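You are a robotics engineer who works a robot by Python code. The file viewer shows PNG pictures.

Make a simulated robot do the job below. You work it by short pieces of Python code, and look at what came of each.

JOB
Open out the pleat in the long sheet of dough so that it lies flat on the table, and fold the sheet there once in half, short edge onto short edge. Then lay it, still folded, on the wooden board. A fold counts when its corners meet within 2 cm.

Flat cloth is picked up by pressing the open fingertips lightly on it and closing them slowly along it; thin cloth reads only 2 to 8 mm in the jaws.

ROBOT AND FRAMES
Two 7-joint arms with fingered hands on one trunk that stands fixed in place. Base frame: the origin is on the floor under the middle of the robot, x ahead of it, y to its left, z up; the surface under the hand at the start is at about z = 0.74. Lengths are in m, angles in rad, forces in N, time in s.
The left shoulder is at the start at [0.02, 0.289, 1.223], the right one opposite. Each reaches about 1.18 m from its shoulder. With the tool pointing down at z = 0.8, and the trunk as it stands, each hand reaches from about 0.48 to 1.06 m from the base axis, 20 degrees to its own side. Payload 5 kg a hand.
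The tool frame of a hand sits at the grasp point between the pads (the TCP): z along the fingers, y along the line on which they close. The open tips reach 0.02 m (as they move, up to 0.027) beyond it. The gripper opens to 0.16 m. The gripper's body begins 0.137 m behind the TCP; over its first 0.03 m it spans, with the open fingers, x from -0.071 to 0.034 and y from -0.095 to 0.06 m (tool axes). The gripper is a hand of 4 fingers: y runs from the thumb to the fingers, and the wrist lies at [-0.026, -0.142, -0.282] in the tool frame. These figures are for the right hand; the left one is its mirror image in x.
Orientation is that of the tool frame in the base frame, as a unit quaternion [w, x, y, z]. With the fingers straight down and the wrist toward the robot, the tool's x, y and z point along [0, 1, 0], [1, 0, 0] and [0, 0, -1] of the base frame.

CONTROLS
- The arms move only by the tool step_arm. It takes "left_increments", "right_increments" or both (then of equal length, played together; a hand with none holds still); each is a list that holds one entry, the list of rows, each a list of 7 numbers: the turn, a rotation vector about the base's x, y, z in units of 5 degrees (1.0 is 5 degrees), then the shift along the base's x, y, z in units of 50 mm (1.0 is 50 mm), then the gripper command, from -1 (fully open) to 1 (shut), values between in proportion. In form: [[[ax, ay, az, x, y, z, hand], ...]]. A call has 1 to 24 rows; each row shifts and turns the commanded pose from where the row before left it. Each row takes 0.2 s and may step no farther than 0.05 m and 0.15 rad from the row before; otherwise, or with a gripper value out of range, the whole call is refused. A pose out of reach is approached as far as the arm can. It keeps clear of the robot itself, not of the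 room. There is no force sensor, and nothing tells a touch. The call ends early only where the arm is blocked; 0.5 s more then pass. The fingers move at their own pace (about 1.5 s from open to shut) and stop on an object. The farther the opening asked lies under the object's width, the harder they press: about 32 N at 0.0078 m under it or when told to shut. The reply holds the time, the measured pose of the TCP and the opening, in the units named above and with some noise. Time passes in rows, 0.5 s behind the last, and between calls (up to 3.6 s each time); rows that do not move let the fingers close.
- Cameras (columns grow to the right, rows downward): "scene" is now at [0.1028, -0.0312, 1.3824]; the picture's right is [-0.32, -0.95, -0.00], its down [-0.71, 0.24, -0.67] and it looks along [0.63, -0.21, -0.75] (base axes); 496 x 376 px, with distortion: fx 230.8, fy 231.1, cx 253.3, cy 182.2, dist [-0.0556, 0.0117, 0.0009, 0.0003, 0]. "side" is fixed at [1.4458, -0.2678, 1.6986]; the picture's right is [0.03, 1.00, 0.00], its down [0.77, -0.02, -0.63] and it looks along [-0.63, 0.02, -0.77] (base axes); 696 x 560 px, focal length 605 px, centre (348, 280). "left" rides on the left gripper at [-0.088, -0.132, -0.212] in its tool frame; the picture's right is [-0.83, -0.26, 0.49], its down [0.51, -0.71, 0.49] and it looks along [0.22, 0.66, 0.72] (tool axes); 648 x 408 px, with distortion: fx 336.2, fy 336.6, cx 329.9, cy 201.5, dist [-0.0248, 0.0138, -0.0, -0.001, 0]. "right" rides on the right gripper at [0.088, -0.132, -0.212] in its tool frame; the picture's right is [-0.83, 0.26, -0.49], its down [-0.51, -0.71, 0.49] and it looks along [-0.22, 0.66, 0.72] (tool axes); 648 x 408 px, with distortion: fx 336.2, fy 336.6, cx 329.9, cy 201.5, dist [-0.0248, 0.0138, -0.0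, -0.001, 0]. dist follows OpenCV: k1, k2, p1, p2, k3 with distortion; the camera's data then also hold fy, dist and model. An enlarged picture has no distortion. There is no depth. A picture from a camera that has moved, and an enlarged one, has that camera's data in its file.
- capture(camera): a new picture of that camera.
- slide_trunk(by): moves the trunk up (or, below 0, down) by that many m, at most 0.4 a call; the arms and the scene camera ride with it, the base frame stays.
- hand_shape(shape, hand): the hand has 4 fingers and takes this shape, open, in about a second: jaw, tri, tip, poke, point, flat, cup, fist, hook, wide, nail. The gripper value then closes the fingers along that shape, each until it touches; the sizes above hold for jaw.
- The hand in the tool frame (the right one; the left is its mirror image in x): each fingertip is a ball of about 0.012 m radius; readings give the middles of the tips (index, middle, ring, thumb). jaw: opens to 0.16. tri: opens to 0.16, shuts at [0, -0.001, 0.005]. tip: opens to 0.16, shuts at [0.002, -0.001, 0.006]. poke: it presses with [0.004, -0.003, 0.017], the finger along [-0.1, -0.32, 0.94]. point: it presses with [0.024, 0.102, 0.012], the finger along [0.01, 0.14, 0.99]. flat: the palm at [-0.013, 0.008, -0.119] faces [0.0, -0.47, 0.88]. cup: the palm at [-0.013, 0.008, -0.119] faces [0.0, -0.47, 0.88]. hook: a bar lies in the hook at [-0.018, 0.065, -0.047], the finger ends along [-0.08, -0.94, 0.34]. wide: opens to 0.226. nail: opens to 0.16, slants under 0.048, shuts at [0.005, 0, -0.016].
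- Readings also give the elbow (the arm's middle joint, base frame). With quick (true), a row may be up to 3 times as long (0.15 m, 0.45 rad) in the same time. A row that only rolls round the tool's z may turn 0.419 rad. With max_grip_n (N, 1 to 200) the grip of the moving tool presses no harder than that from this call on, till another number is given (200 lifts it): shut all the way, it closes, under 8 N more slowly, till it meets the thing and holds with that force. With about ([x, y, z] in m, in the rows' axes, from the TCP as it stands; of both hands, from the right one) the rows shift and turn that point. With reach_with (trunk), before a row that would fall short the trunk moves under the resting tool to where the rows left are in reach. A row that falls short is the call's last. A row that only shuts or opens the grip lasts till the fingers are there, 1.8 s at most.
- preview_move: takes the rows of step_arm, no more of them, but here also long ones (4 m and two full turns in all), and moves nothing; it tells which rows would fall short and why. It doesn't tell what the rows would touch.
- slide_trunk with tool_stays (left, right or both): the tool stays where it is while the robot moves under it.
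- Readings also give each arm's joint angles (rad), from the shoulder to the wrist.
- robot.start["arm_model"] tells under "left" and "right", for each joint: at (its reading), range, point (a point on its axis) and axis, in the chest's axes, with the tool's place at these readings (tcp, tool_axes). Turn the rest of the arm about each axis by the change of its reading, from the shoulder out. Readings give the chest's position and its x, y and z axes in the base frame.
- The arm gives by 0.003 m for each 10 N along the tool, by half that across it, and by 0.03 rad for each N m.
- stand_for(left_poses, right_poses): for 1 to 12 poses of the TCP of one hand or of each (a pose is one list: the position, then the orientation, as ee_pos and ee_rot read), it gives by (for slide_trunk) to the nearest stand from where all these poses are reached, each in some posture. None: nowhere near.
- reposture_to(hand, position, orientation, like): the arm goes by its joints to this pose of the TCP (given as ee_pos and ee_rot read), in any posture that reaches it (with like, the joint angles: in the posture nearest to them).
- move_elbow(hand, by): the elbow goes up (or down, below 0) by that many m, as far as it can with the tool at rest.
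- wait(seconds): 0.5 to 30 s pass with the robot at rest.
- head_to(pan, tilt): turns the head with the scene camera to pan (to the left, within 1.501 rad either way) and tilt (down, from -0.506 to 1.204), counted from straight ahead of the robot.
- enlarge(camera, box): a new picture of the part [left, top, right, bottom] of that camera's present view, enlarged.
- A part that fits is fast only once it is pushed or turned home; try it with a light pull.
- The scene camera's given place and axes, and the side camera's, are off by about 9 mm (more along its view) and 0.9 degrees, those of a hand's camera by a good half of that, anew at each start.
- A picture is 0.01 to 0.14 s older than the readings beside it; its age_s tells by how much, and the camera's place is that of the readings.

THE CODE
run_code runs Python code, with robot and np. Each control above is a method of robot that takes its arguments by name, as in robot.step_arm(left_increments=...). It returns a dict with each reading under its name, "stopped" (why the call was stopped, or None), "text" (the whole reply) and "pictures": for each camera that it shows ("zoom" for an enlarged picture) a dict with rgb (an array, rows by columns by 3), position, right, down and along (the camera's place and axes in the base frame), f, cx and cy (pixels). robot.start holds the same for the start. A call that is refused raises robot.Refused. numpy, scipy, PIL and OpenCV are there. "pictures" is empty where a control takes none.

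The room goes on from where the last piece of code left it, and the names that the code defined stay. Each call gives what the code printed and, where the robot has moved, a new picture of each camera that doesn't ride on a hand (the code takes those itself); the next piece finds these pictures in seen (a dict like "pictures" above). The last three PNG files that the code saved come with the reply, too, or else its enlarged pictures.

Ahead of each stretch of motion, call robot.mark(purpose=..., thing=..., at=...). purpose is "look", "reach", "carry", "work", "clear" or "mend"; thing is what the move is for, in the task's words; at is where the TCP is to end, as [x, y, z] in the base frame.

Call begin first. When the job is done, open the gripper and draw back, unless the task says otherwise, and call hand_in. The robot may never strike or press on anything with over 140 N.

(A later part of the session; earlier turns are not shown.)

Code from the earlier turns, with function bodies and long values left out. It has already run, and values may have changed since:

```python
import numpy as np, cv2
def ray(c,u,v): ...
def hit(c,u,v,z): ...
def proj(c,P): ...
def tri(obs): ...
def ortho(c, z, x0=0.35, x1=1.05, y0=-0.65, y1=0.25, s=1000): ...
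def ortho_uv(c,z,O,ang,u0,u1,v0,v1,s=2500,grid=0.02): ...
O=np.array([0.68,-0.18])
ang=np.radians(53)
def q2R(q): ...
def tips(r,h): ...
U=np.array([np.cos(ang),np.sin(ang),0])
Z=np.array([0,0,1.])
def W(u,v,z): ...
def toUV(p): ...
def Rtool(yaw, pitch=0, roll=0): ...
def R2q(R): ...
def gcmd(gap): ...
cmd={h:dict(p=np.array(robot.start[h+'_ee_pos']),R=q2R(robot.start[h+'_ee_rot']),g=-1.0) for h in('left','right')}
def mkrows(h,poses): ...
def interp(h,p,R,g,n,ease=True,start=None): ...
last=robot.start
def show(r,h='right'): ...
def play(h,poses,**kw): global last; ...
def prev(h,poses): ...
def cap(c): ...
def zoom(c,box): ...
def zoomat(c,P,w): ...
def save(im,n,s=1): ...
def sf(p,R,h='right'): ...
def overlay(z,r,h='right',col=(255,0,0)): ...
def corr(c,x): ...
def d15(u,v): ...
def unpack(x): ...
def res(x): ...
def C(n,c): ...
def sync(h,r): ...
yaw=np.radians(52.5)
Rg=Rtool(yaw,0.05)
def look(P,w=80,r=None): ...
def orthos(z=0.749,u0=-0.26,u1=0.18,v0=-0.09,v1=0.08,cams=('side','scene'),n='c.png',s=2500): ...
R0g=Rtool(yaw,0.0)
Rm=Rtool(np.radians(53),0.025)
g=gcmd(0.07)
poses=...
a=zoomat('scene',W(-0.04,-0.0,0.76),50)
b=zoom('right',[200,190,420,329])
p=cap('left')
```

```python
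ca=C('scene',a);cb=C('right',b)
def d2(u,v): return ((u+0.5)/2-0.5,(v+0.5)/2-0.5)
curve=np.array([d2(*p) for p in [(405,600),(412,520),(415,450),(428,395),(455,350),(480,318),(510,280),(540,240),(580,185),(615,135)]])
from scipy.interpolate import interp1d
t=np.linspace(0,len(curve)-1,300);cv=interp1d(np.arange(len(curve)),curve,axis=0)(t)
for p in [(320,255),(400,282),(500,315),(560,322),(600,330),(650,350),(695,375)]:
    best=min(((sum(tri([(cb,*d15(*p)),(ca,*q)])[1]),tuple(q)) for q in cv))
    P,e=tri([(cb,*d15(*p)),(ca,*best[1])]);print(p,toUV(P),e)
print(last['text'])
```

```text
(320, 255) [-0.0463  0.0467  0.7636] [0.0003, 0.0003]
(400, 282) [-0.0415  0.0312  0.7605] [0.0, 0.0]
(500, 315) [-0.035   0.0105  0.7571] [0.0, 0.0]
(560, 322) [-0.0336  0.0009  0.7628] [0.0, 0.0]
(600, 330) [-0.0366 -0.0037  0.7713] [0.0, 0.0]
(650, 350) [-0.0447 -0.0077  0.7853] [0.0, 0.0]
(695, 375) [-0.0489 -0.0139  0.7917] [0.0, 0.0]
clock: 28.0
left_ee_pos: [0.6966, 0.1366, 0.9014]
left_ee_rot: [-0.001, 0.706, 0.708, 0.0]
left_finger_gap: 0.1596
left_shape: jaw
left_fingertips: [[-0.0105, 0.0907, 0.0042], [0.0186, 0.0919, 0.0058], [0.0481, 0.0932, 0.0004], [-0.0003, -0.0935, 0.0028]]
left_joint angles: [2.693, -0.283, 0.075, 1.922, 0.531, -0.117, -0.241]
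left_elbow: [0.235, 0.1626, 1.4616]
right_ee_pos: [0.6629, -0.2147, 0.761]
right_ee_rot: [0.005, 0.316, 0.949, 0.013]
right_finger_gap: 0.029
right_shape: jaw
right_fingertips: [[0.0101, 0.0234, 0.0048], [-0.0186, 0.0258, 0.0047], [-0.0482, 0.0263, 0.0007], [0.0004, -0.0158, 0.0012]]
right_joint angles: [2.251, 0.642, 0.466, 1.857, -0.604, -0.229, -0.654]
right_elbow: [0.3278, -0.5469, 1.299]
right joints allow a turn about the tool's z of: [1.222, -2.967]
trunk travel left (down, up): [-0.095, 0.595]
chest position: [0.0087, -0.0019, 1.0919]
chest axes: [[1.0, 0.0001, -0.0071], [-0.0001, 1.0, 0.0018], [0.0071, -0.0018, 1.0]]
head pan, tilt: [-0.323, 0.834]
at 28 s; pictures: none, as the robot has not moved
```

```python
poses=interp('right',W(-0.0395,-0.010,0.7590),Rm,1.0,4,ease=False)
poses+=[poses[-1]]*2
r=play('right',poses,max_grip_n=30)
a=zoomat('scene',W(-0.04,-0.0,0.76),50);save(a,'a.png',1.5)
poses=[(W(-0.0395,-0.010,z),Rm,1.0) for z in (0.760,0.761,0.762,0.7635,0.765,0.768)]
r=play('right',poses)
b=zoomat('scene',W(-0.04,-0.0,0.76),50);save(b,'b.png',1.5)
c=zoom('right',[200,190,420,329]);save(c,'c.png',1.3)
```

```text
t 29.9 stopped None pos uvz [-0.0378 -0.0072  0.7613] err [-0.0012  0.0031  0.0023] rot err [ 0.0034 -0.0033  0.0029] gap 0.015
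 tips tool [[0.0109, 0.0182, 0.0055], [-0.0187, 0.0172, 0.0035], [-0.047, 0.016, 0.0004], [0.0023, -0.0097, 0.0022]]
 tips uvz [[-0.0195, 0.0038, 0.7563], [-0.0204, -0.0258, 0.7583], [-0.0216, -0.0541, 0.7614], [-0.0474, -0.0049, 0.7588]]
t 31.6 stopped None pos uvz [-0.0396 -0.0064  0.7669] err [-0.0029  0.0021 -0.0011] rot err [ 0.0002 -0.0002  0.0029] gap 0.0073
 tips tool [[0.0098, 0.0176, 0.0062], [-0.0187, 0.0143, 0.0052], [-0.0481, 0.0123, -0.0005], [0.0009, -0.0094, 0.0031]]
 tips uvz [[-0.0219, 0.0034, 0.7611], [-0.0251, -0.0251, 0.7621], [-0.0272, -0.0545, 0.7677], [-0.0489, -0.0056, 0.7636]]
at 32 s; pictures: scene, side, a.png, b.png, c.png
```

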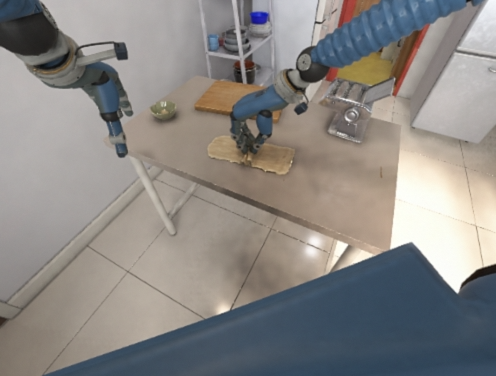

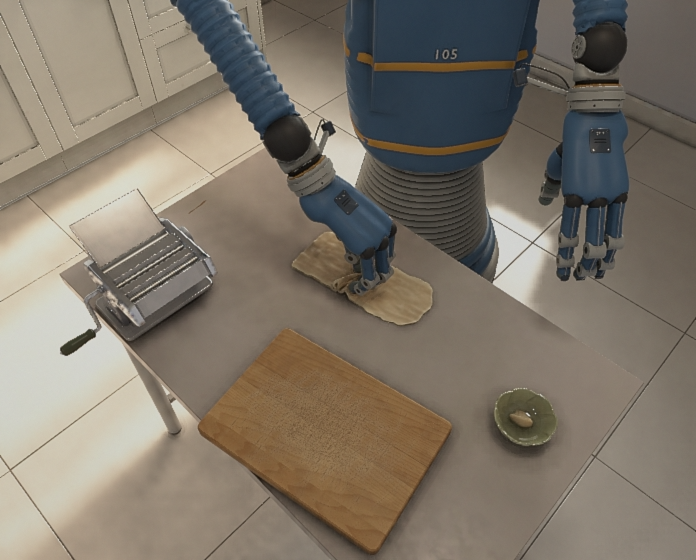

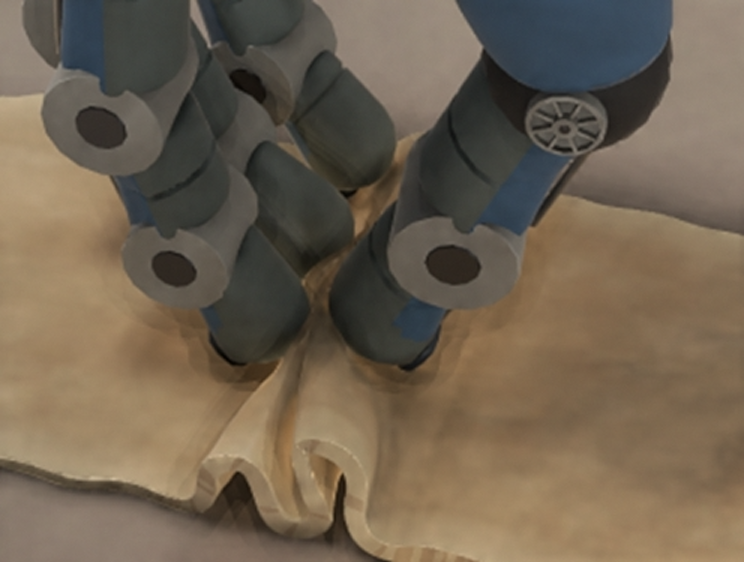

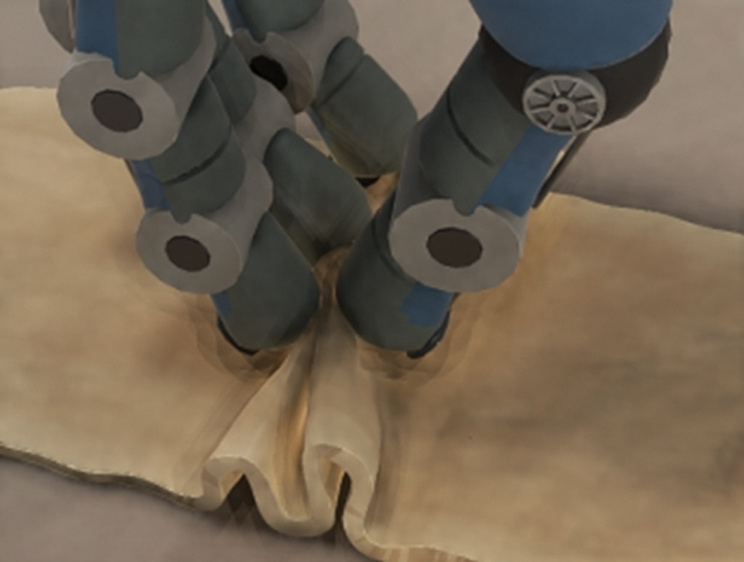

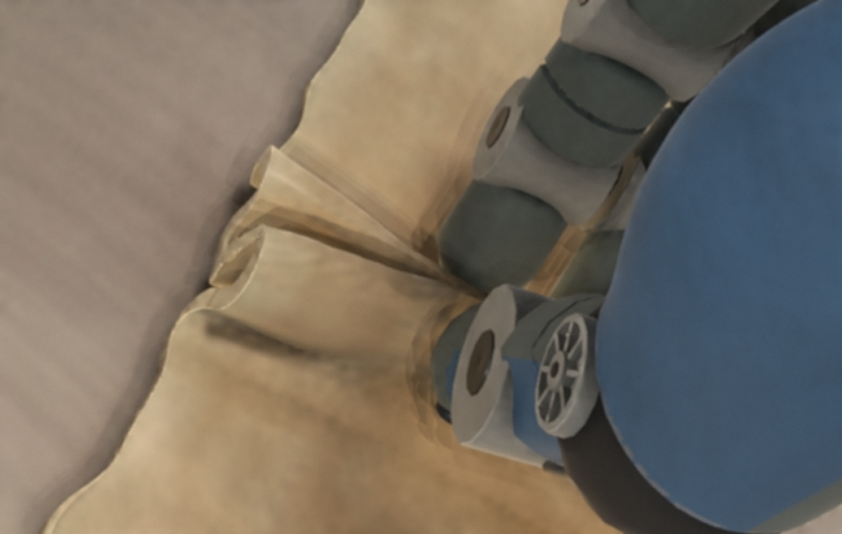

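```python
robot.mark(purpose='work',thing='fold of the sheet of dough',at=list(W(-0.03,-0.010,0.915)))
poses=[(W(-0.0395,-0.010,z),Rm,1.0) for z in (0.772,0.778,0.786,0.795,0.805,0.812)]
r=play('right',poses)
a=zoomat('scene',W(-0.04,-0.0,0.78),85);save(a,'a.png',1.8)
b=zoomat('side',W(-0.04,-0.01,0.78),140);save(b,'b.png',1.1)
c=zoom('right',[150,170,450,359]);save(c,'c.png',1.3)
```

```text
t 33.3 stopped None pos uvz [-0.0384 -0.0073  0.8103] err [-0.0015  0.0025 -0.0017] rot err [ 0.0002 -0.0002  0.0029] gap 0.0068
 tips tool [[0.0111, 0.0172, 0.0061], [-0.0192, 0.0137, 0.0057], [-0.0473, 0.0109, -0.0002], [0.0026, -0.0096, 0.0032]]
 tips uvz [[-0.0211, 0.0038, 0.8046], [-0.0245, -0.0265, 0.8049], [-0.0274, -0.0546, 0.8108], [-0.048, -0.0047, 0.8069]]
at 33 s; pictures: scene, side, a.png, b.png, c.png
```

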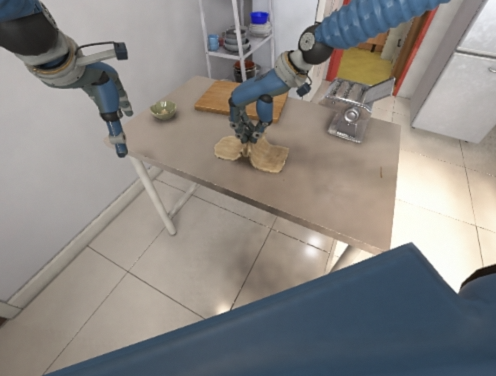

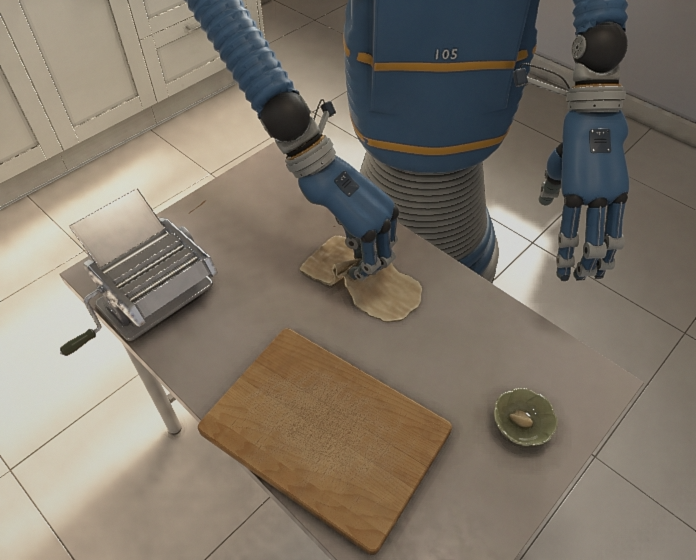

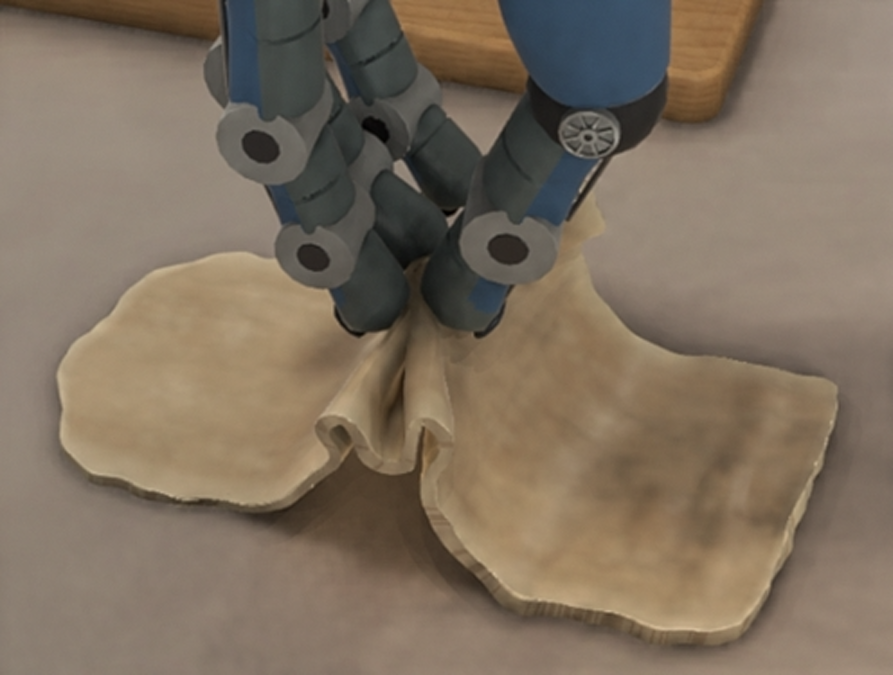

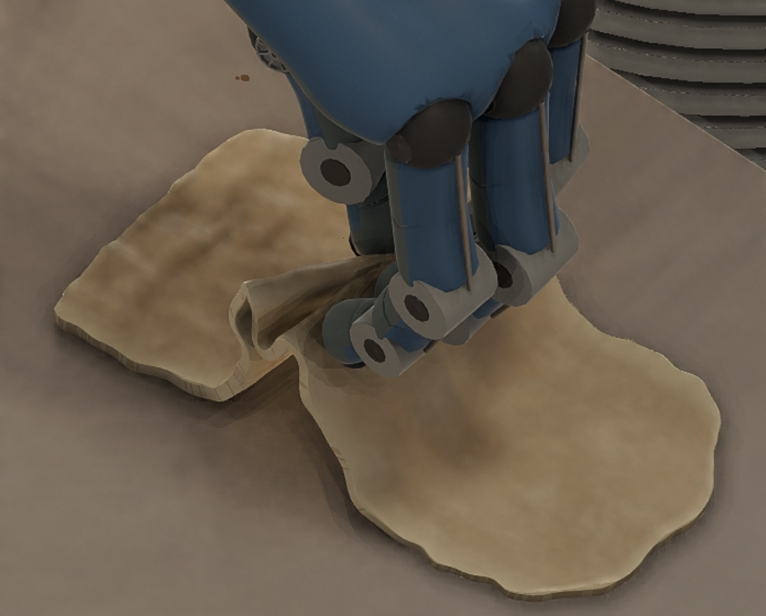

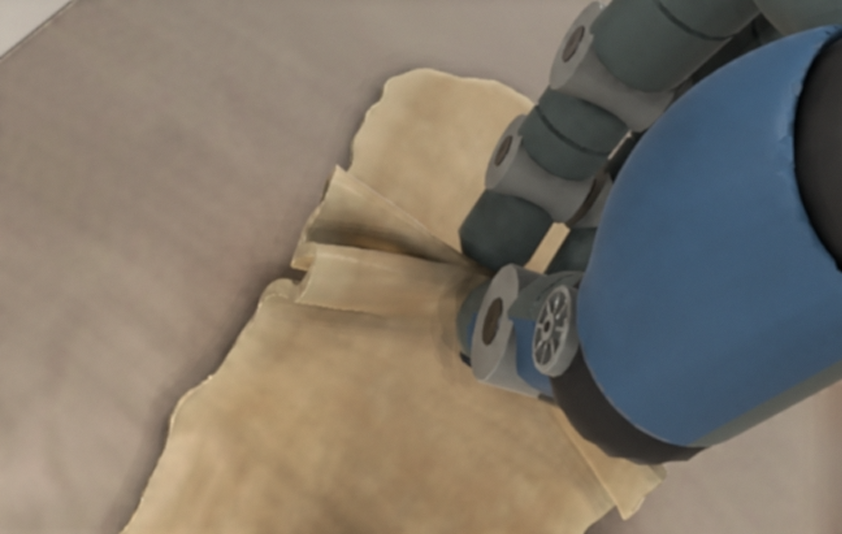

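```python
poses=interp('right',W(-0.035,-0.010,0.912),Rm,1.0,10)
r=play('right',poses)
a=zoomat('scene',W(-0.035,-0.0,0.83),105);save(a,'a.png',1.8)
b=zoomat('side',W(-0.035,-0.01,0.83),170);save(b,'b.png',1.2)
c=zoom('right',[130,170,450,371]);save(c,'c.png',1.3)
```

```text
t 35.7 stopped None pos uvz [-0.0354 -0.0068  0.9103] err [-0.0028  0.0016 -0.0017] rot err [ 0.0002 -0.0002  0.0029] gap 0.0068
 tips tool [[0.0111, 0.0172, 0.0061], [-0.0192, 0.0137, 0.0057], [-0.0473, 0.0109, -0.0002], [0.0026, -0.0096, 0.0032]]
 tips uvz [[-0.0181, 0.0043, 0.9046], [-0.0215, -0.026, 0.9049], [-0.0244, -0.0541, 0.9108], [-0.045, -0.0042, 0.9069]]
at 37 s; pictures: scene, side, a.png, b.png, c.png
```

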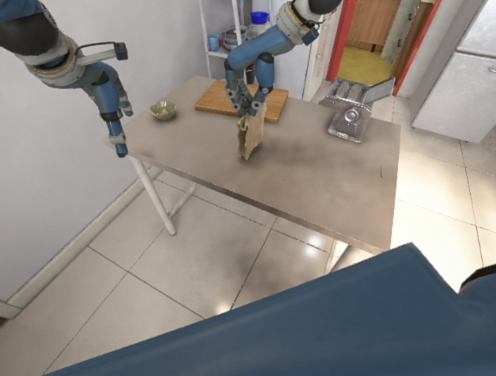

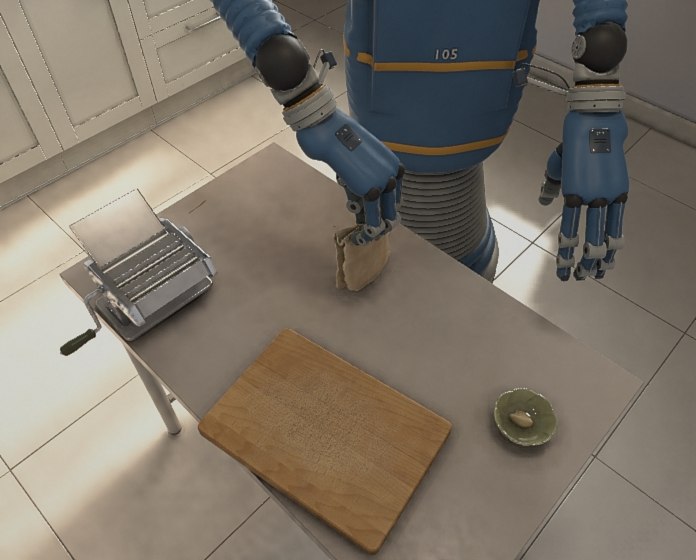

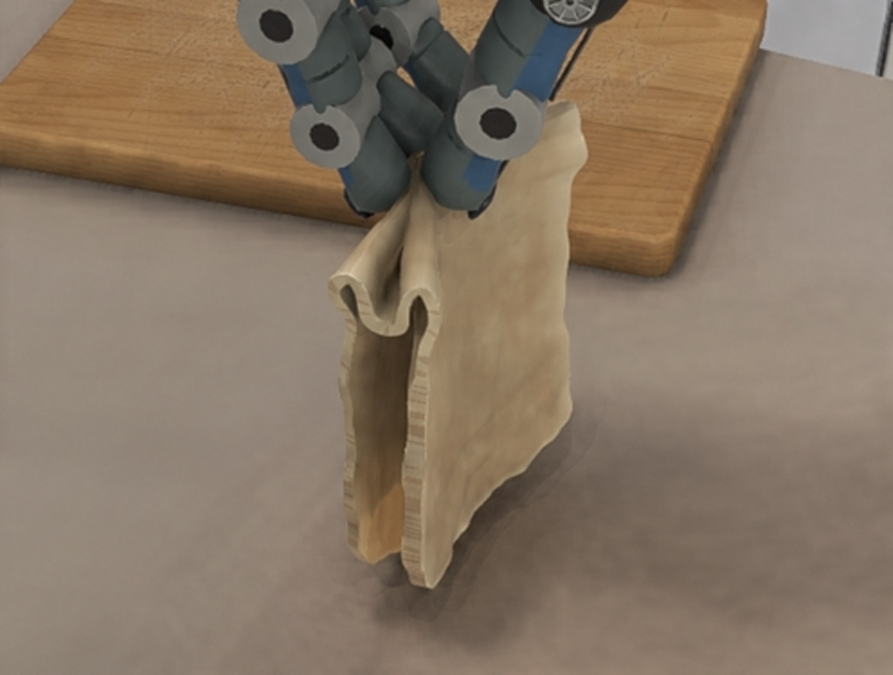

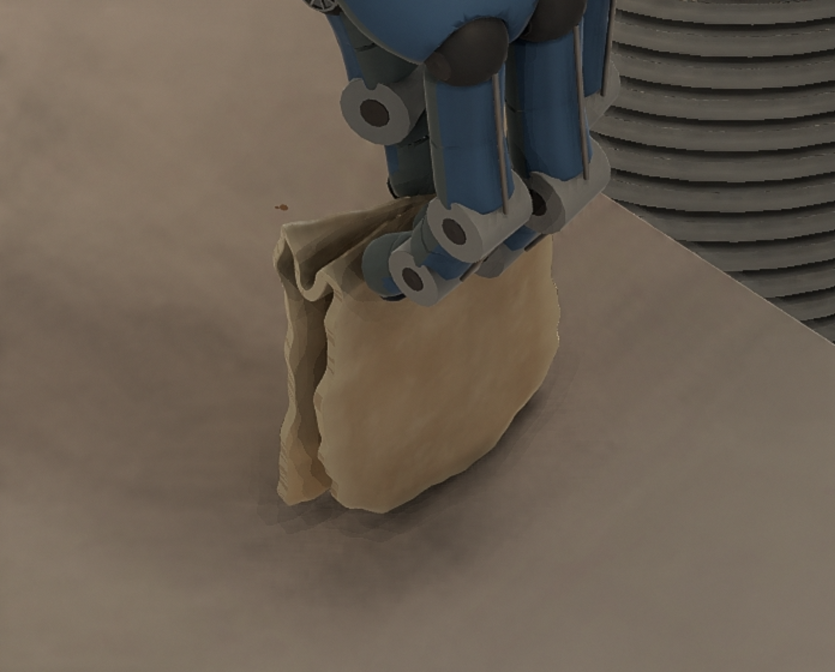

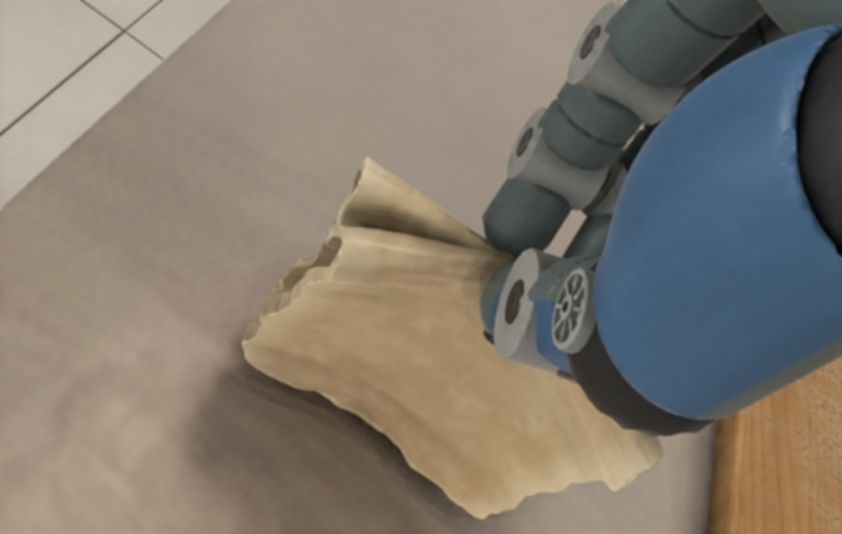

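```python
ca=C('scene',a);cb=C('side',b);cc=C('right',c)
def dd(u,v,s): return ((u+0.5)/s-0.5,(v+0.5)/s-0.5)
for nm,o in [('sq far',[(ca,*dd(570,417,1.8)),(cb,*dd(288,503,1.2)),(cc,*dd(482,517,1.3))]),('sq near',[(ca,*dd(430,588,1.8)),(cc,*dd(247,360,1.3))]),
             ('lobe sq near',[(ca,*dd(425,292,1.8)),(cc,*dd(338,230,1.3))]),('lobe rd near',[(ca,*dd(335,278,1.8)),(cc,*dd(366,158,1.3))]),('lobe sq far',[(ca,*dd(575,104,1.8)),(cb,*dd(284,226,1.2)),(cc,*dd(660,445,1.3))])]:
    P,e=tri(o);print(nm,toUV(P),e)
def hitu(c,px,u0):
    o,d=ray(c,*px);t=(u0-toUV(o)[0])/(d@U);return toUV(o+t*d)
for u0 in(-0.025,-0.032):
    print(u0,[np.round(hitu(cb,dd(*p,1.2),u0),3).tolist() for p in[(325,320),(317,400),(332,492),(350,508),(385,512),(450,477),(510,422),(550,370),(559,320)]])
print([np.round(hitu(ca,dd(*p,1.8),-0.025),3).tolist() for p in[(345,530),(370,562),(400,550)]])
```

```text
sq far [-0.0642 -0.0741  0.7625] [0.0067, 0.0022, 0.0052]
sq near [-0.0465  0.0438  0.7621] [0.0026, 0.0026]
lobe sq near [-0.0518  0.0533  0.9032] [0.0011, 0.0011]
lobe rd near [-0.0227  0.0552  0.9022] [0.0007, 0.0007]
lobe sq far [-0.0686 -0.0612  0.911 ] [0.0015, 0.0009, 0.0022]
-0.025 [[-0.025, -0.097, 0.919], [-0.025, -0.103, 0.881], [-0.025, -0.094, 0.818], [-0.025, -0.082, 0.796], [-0.025, -0.057, 0.768], [-0.025, -0.01, 0.743], [-0.025, 0.036, 0.734], [-0.025, 0.067, 0.739], [-0.025, 0.072, 0.767]]
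-0.032 [[-0.032, -0.087, 0.906], [-0.032, -0.093, 0.867], [-0.032, -0.084, 0.803], [-0.032, -0.072, 0.781], [-0.032, -0.047, 0.753], [-0.032, 0.001, 0.727], [-0.032, 0.048, 0.718], [-0.032, 0.08, 0.723], [-0.032, 0.084, 0.752]]
[[-0.025, 0.067, 0.804], [-0.025, 0.045, 0.768], [-0.025, 0.012, 0.747]]
at 37 s; pictures: none, as the robot has not moved
```

```python
dl=np.array([np.cos(np.radians(45)),np.sin(np.radians(45)),0])
p0=W(-0.035,-0.010,0)
path=[(0.006,0.909,0.04),(0.018,0.902,0.07),(0.034,0.892,0.11),(0.052,0.880,0.16),(0.070,0.867,0.21),(0.088,0.853,0.26),(0.106,0.838,0.32),(0.123,0.823,0.38),(0.139,0.808,0.44),(0.153,0.795,0.50),(0.165,0.784,0.55),(0.174,0.776,0.58),(0.180,0.772,0.60)]
poses=[(p0-s*dl+z*Z,Rtool(np.radians(53),pt),1.0) for s,z,pt in path]
pv=prev('right',poses)
if 'every row is in reach' in pv['text']:
    robot.mark(purpose='work',thing='fold of the sheet of dough, laid on the table',at=list(poses[-1][0]))
    r=play('right',poses);print(r['right_elbow'])
    a=zoomat('scene',W(-0.13,0.0,0.77),100);save(a,'a.png',1.8)
    b=zoomat('side',W(-0.13,0.0,0.77),150);save(b,'b.png',1.2)
    orthos(z=0.751,u0=-0.28,u1=0.02,v0=-0.1,v1=0.1,s=3000)
```

```text
every row is in reach
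right fingertips at the last pose, as now bent (base frame): [[0.539, -0.319, 0.776], [0.562, -0.339, 0.775], [0.582, -0.361, 0.777], [0.532, -0.344, 0.763]]
t 43.7 stopped None pos uvz [-0.2104  0.0167  0.7695] err [ 0.0004  0.0032 -0.0025] rot err [ 0.0014 -0.0002  0.0045] gap 0.0044
 tips tool [[0.0107, 0.0176, 0.0066], [-0.0187, 0.0157, 0.0063], [-0.0483, 0.0094, -0.0001], [0.001, -0.0079, 0.0017]]
 tips uvz [[-0.1922, 0.0275, 0.774], [-0.1938, -0.0019, 0.7732], [-0.2025, -0.0315, 0.7749], [-0.216, 0.0177, 0.7636]]
[0.0345, -0.7382, 1.0691]
at 44 s; pictures: scene, side, a.png, b.png, c.png
```

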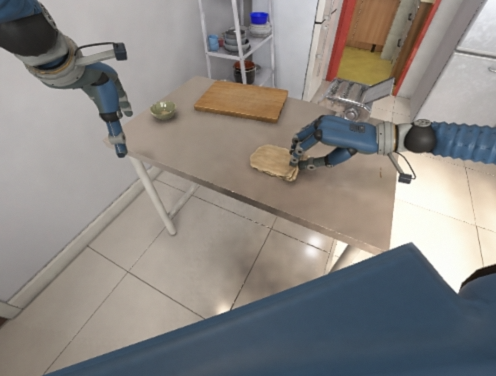

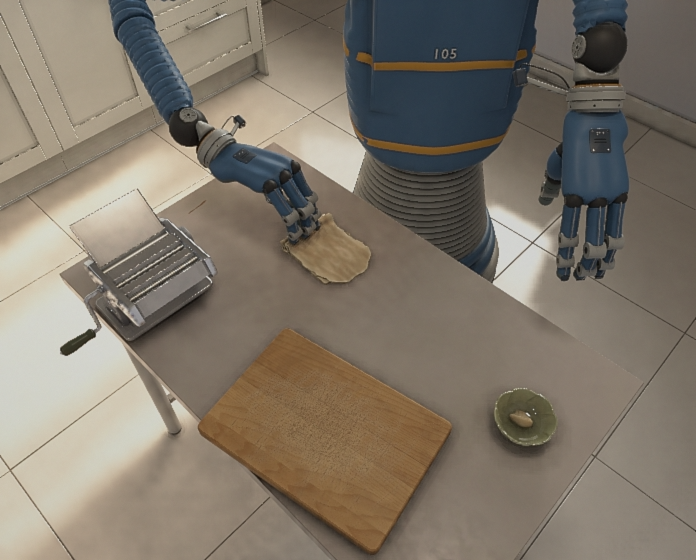

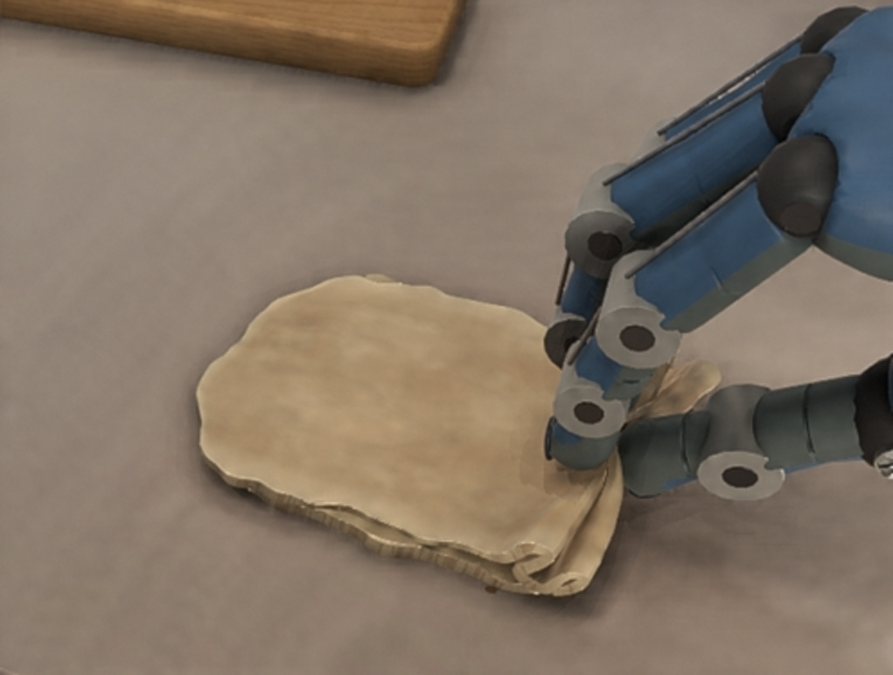

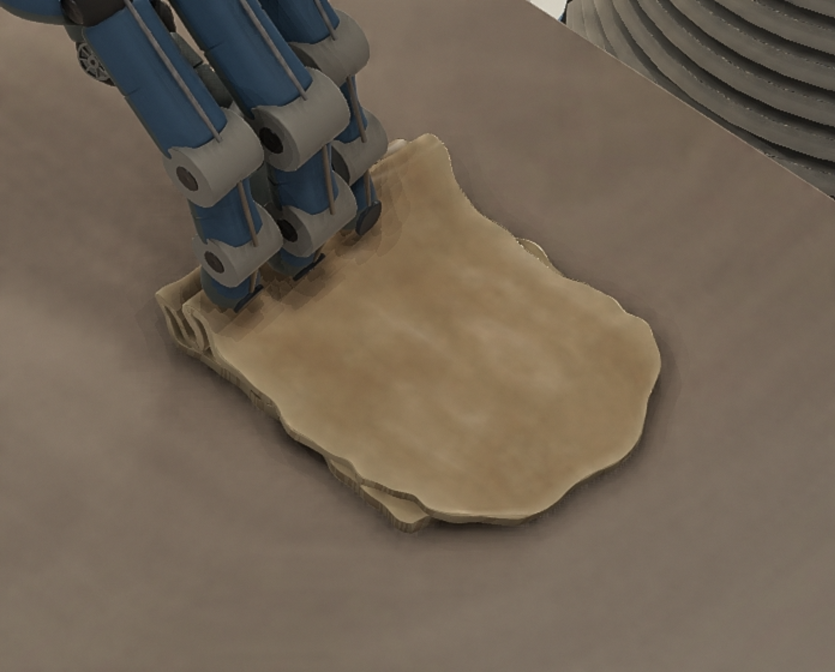

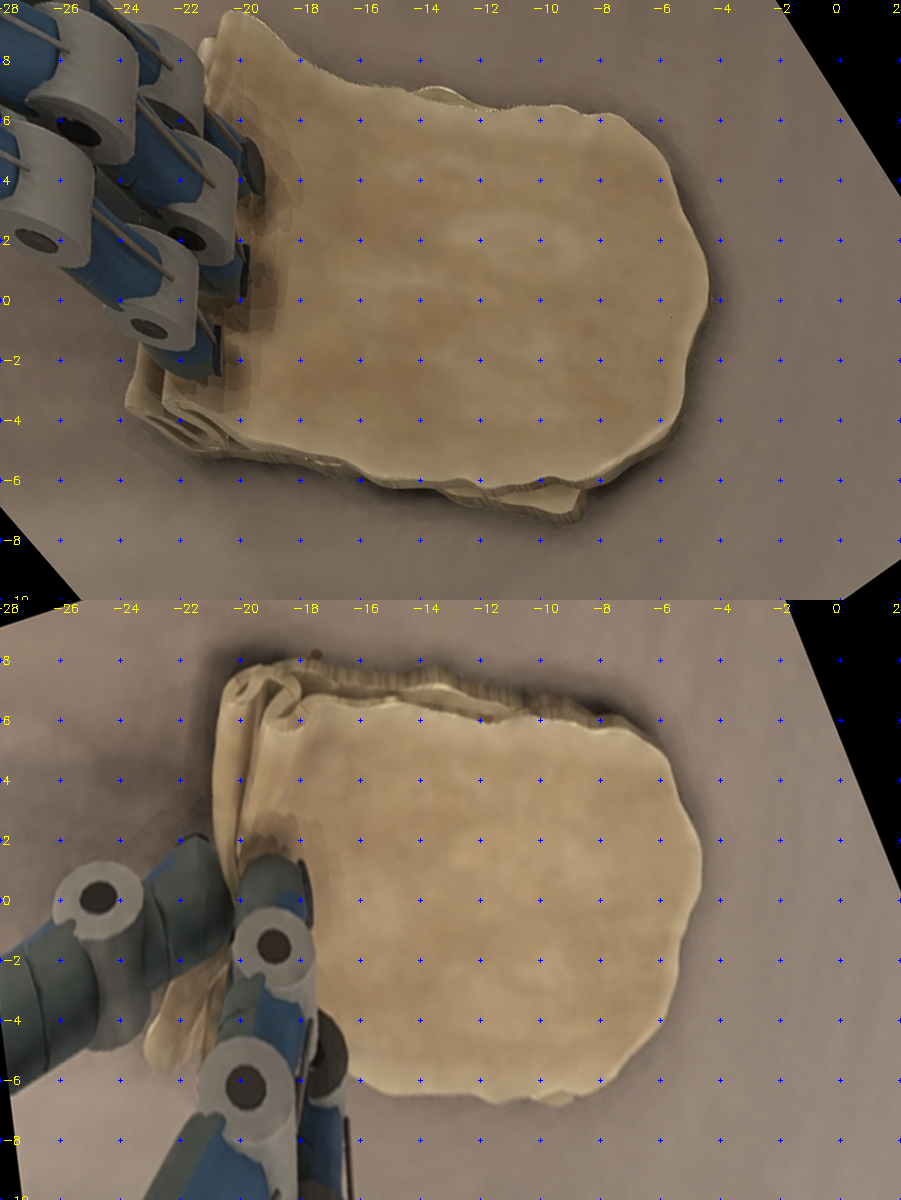

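```python
pc=cmd['right']['p'].copy()
robot.mark(purpose='clear',thing='fold of the sheet of dough',at=list(pc+0.025*Z-0.005*dl))
y44=np.radians(44)
poses=[(pc-0.003*dl+0.001*Z,Rtool(np.radians(53),0.60),gcmd(0.012)),(pc-0.007*dl+0.003*Z,Rtool(np.radians(53),0.58),gcmd(0.022)),(pc-0.011*dl+0.006*Z,Rtool(np.radians(53),0.55),gcmd(0.032))]
poses+=interp('right',pc-0.004*dl+0.028*Z,Rtool(y44,0.10),gcmd(0.06),6,start=poses[-1])
r=play('right',poses)
O_old,ang_old=O.copy(),ang
O=W(-0.15,0.006,0)[:2];ang=y44
U=np.array([np.cos(ang),np.sin(ang),0]);V=np.array([-np.sin(ang),np.cos(ang),0]);print(O);show(r)
a=zoomat('scene',W(0,0,0.755),85);save(a,'a.png',1.8)
b=zoomat('side',W(0,0,0.755),130);save(b,'b.png',1.2)
orthos(z=0.750,u0=-0.14,u1=0.14,v0=-0.085,v1=0.085,s=3000,cams=('side','scene','right'))
```

```text
t 46.1 stopped None pos uvz [-0.2156  0.0181  0.8007] err [-0.001   0.0028  0.0007] rot err [-0.0034  0.0024  0.0028] gap 0.0603
 tips tool [[0.0109, 0.0418, 0.0058], [-0.0184, 0.0426, 0.0055], [-0.0479, 0.0434, -0.0003], [0.0008, -0.044, 0.0047]]
 tips uvz [[-0.1723, 0.0224, 0.7989], [-0.176, -0.0067, 0.7993], [-0.1803, -0.0359, 0.8052], [-0.2583, 0.0255, 0.7918]]
[ 0.5849 -0.2962]
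t 46.1 stopped None pos uvz [-0.0667  0.0017  0.8007] err [-0.001   0.0028  0.0007] rot err [-0.0034  0.0024  0.0028] gap 0.0603
 tips tool [[0.0109, 0.0418, 0.0058], [-0.0184, 0.0426, 0.0055], [-0.0479, 0.0434, -0.0003], [0.0008, -0.044, 0.0047]]
 tips uvz [[-0.0246, 0.0127, 0.7989], [-0.0237, -0.0166, 0.7993], [-0.0234, -0.0461, 0.8052], [-0.11, 0.0024, 0.7918]]
at 46 s; pictures: scene, side, a.png, b.png, c.png
```

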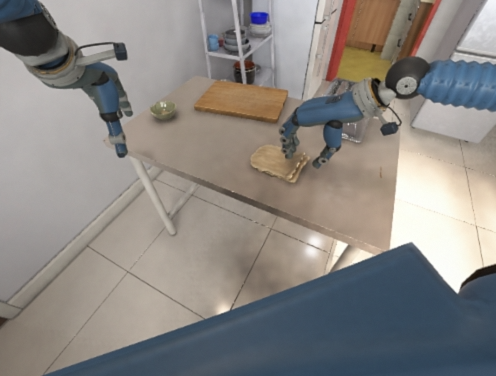

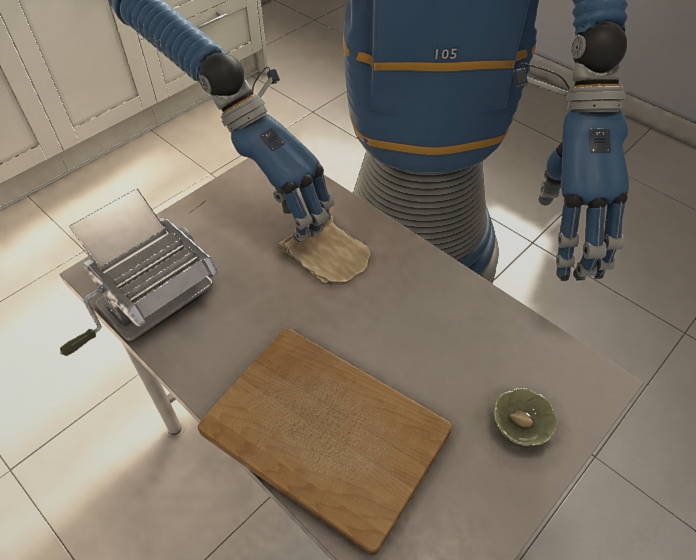

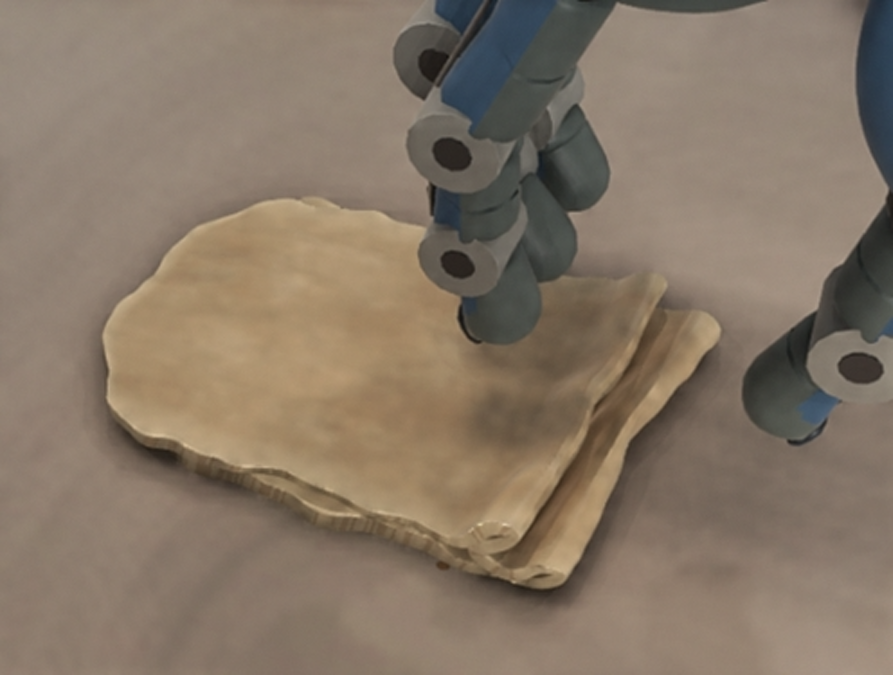

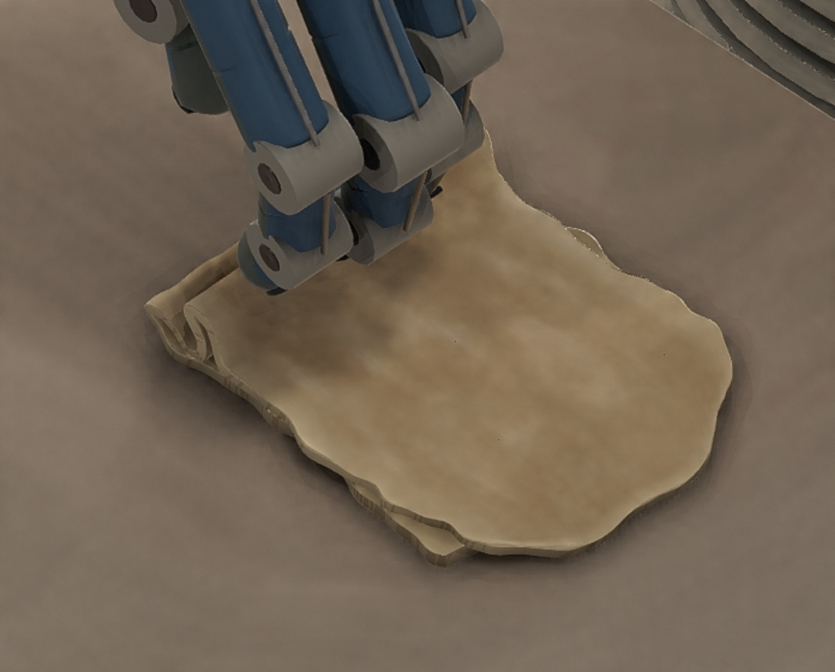

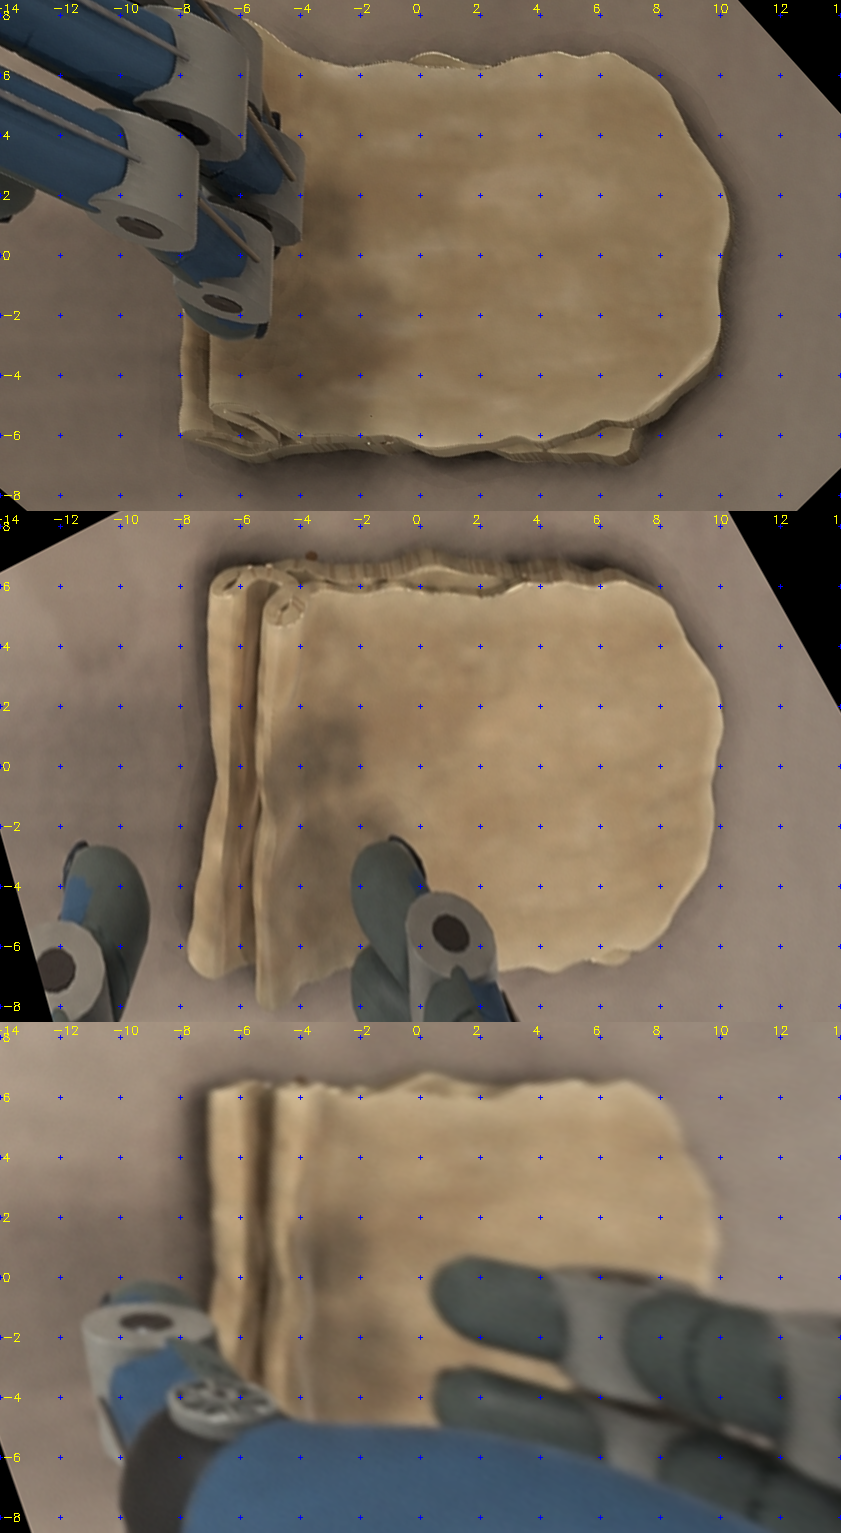

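```python
Rs=Rtool(y44,-0.03);g=gcmd(0.085)
robot.mark(purpose='mend',thing='upper layer of the folded sheet of dough',at=list(W(-0.067,0.001,0.768)))
poses=interp('right',W(-0.067,0.001,0.778),Rs,g,3)
poses+=[(W(-0.067,0.001,0.771),Rs,g),(W(-0.067,0.001,0.768),Rs,g)]
r=play('right',poses)
dz=np.mean(toUV(tips(r,'right'))[:2,2])-0.7605;print(dz)
zs=0.768-np.clip(dz,-0.002,0.002)
poses=[(W(-0.067+d,0.001,zs),Rs,g) for d in (0.001,0.004,0.008,0.012,0.015)]
r=play('right',poses)
def views(P=None,u0=-0.14,u1=0.14,cams=('side','scene','right'),z=0.750):
    P=W(0,0,0.755) if P is None else P
    a=zoomat('scene',P,85);save(a,'a.png',1.8)
    b=zoomat('side',P,130);save(b,'b.png',1.2)
    orthos(z=z,u0=u0,u1=u1,v0=-0.085,v1=0.085,s=3000,cams=cams);return a,b
a,b=views()
```

```text
t 47.7 stopped None pos uvz [-0.0668  0.0039  0.7681] err [-0.0018  0.0022  0.0001] rot err [ 0.0009 -0.0022  0.0062] gap 0.0821
 tips tool [[0.0104, 0.0545, 0.0069], [-0.0204, 0.0535, 0.0049], [-0.0489, 0.0553, -0.0001], [-0.0004, -0.0559, 0.0043]]
 tips uvz [[-0.0126, 0.0146, 0.7597], [-0.0133, -0.0162, 0.7617], [-0.0112, -0.0447, 0.7667], [-0.1228, 0.0031, 0.7654]]
0.0002038510344497535
t 49.4 stopped None pos uvz [-0.0516  0.0034  0.7681] err [-0.0013  0.002   0.0003] rot err [ 0.0009 -0.0022  0.0062] gap 0.0849
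 tips tool [[0.0108, 0.0551, 0.006], [-0.0192, 0.0542, 0.0053], [-0.0489, 0.0553, -0.0001], [-0.0004, -0.0559, 0.0043]]
 tips uvz [[0.0033, 0.0145, 0.7606], [0.0026, -0.0155, 0.7613], [0.004, -0.0452, 0.7667], [-0.1076, 0.0026, 0.7654]]
at 49 s; pictures: scene, side, a.png, b.png, c.png
```

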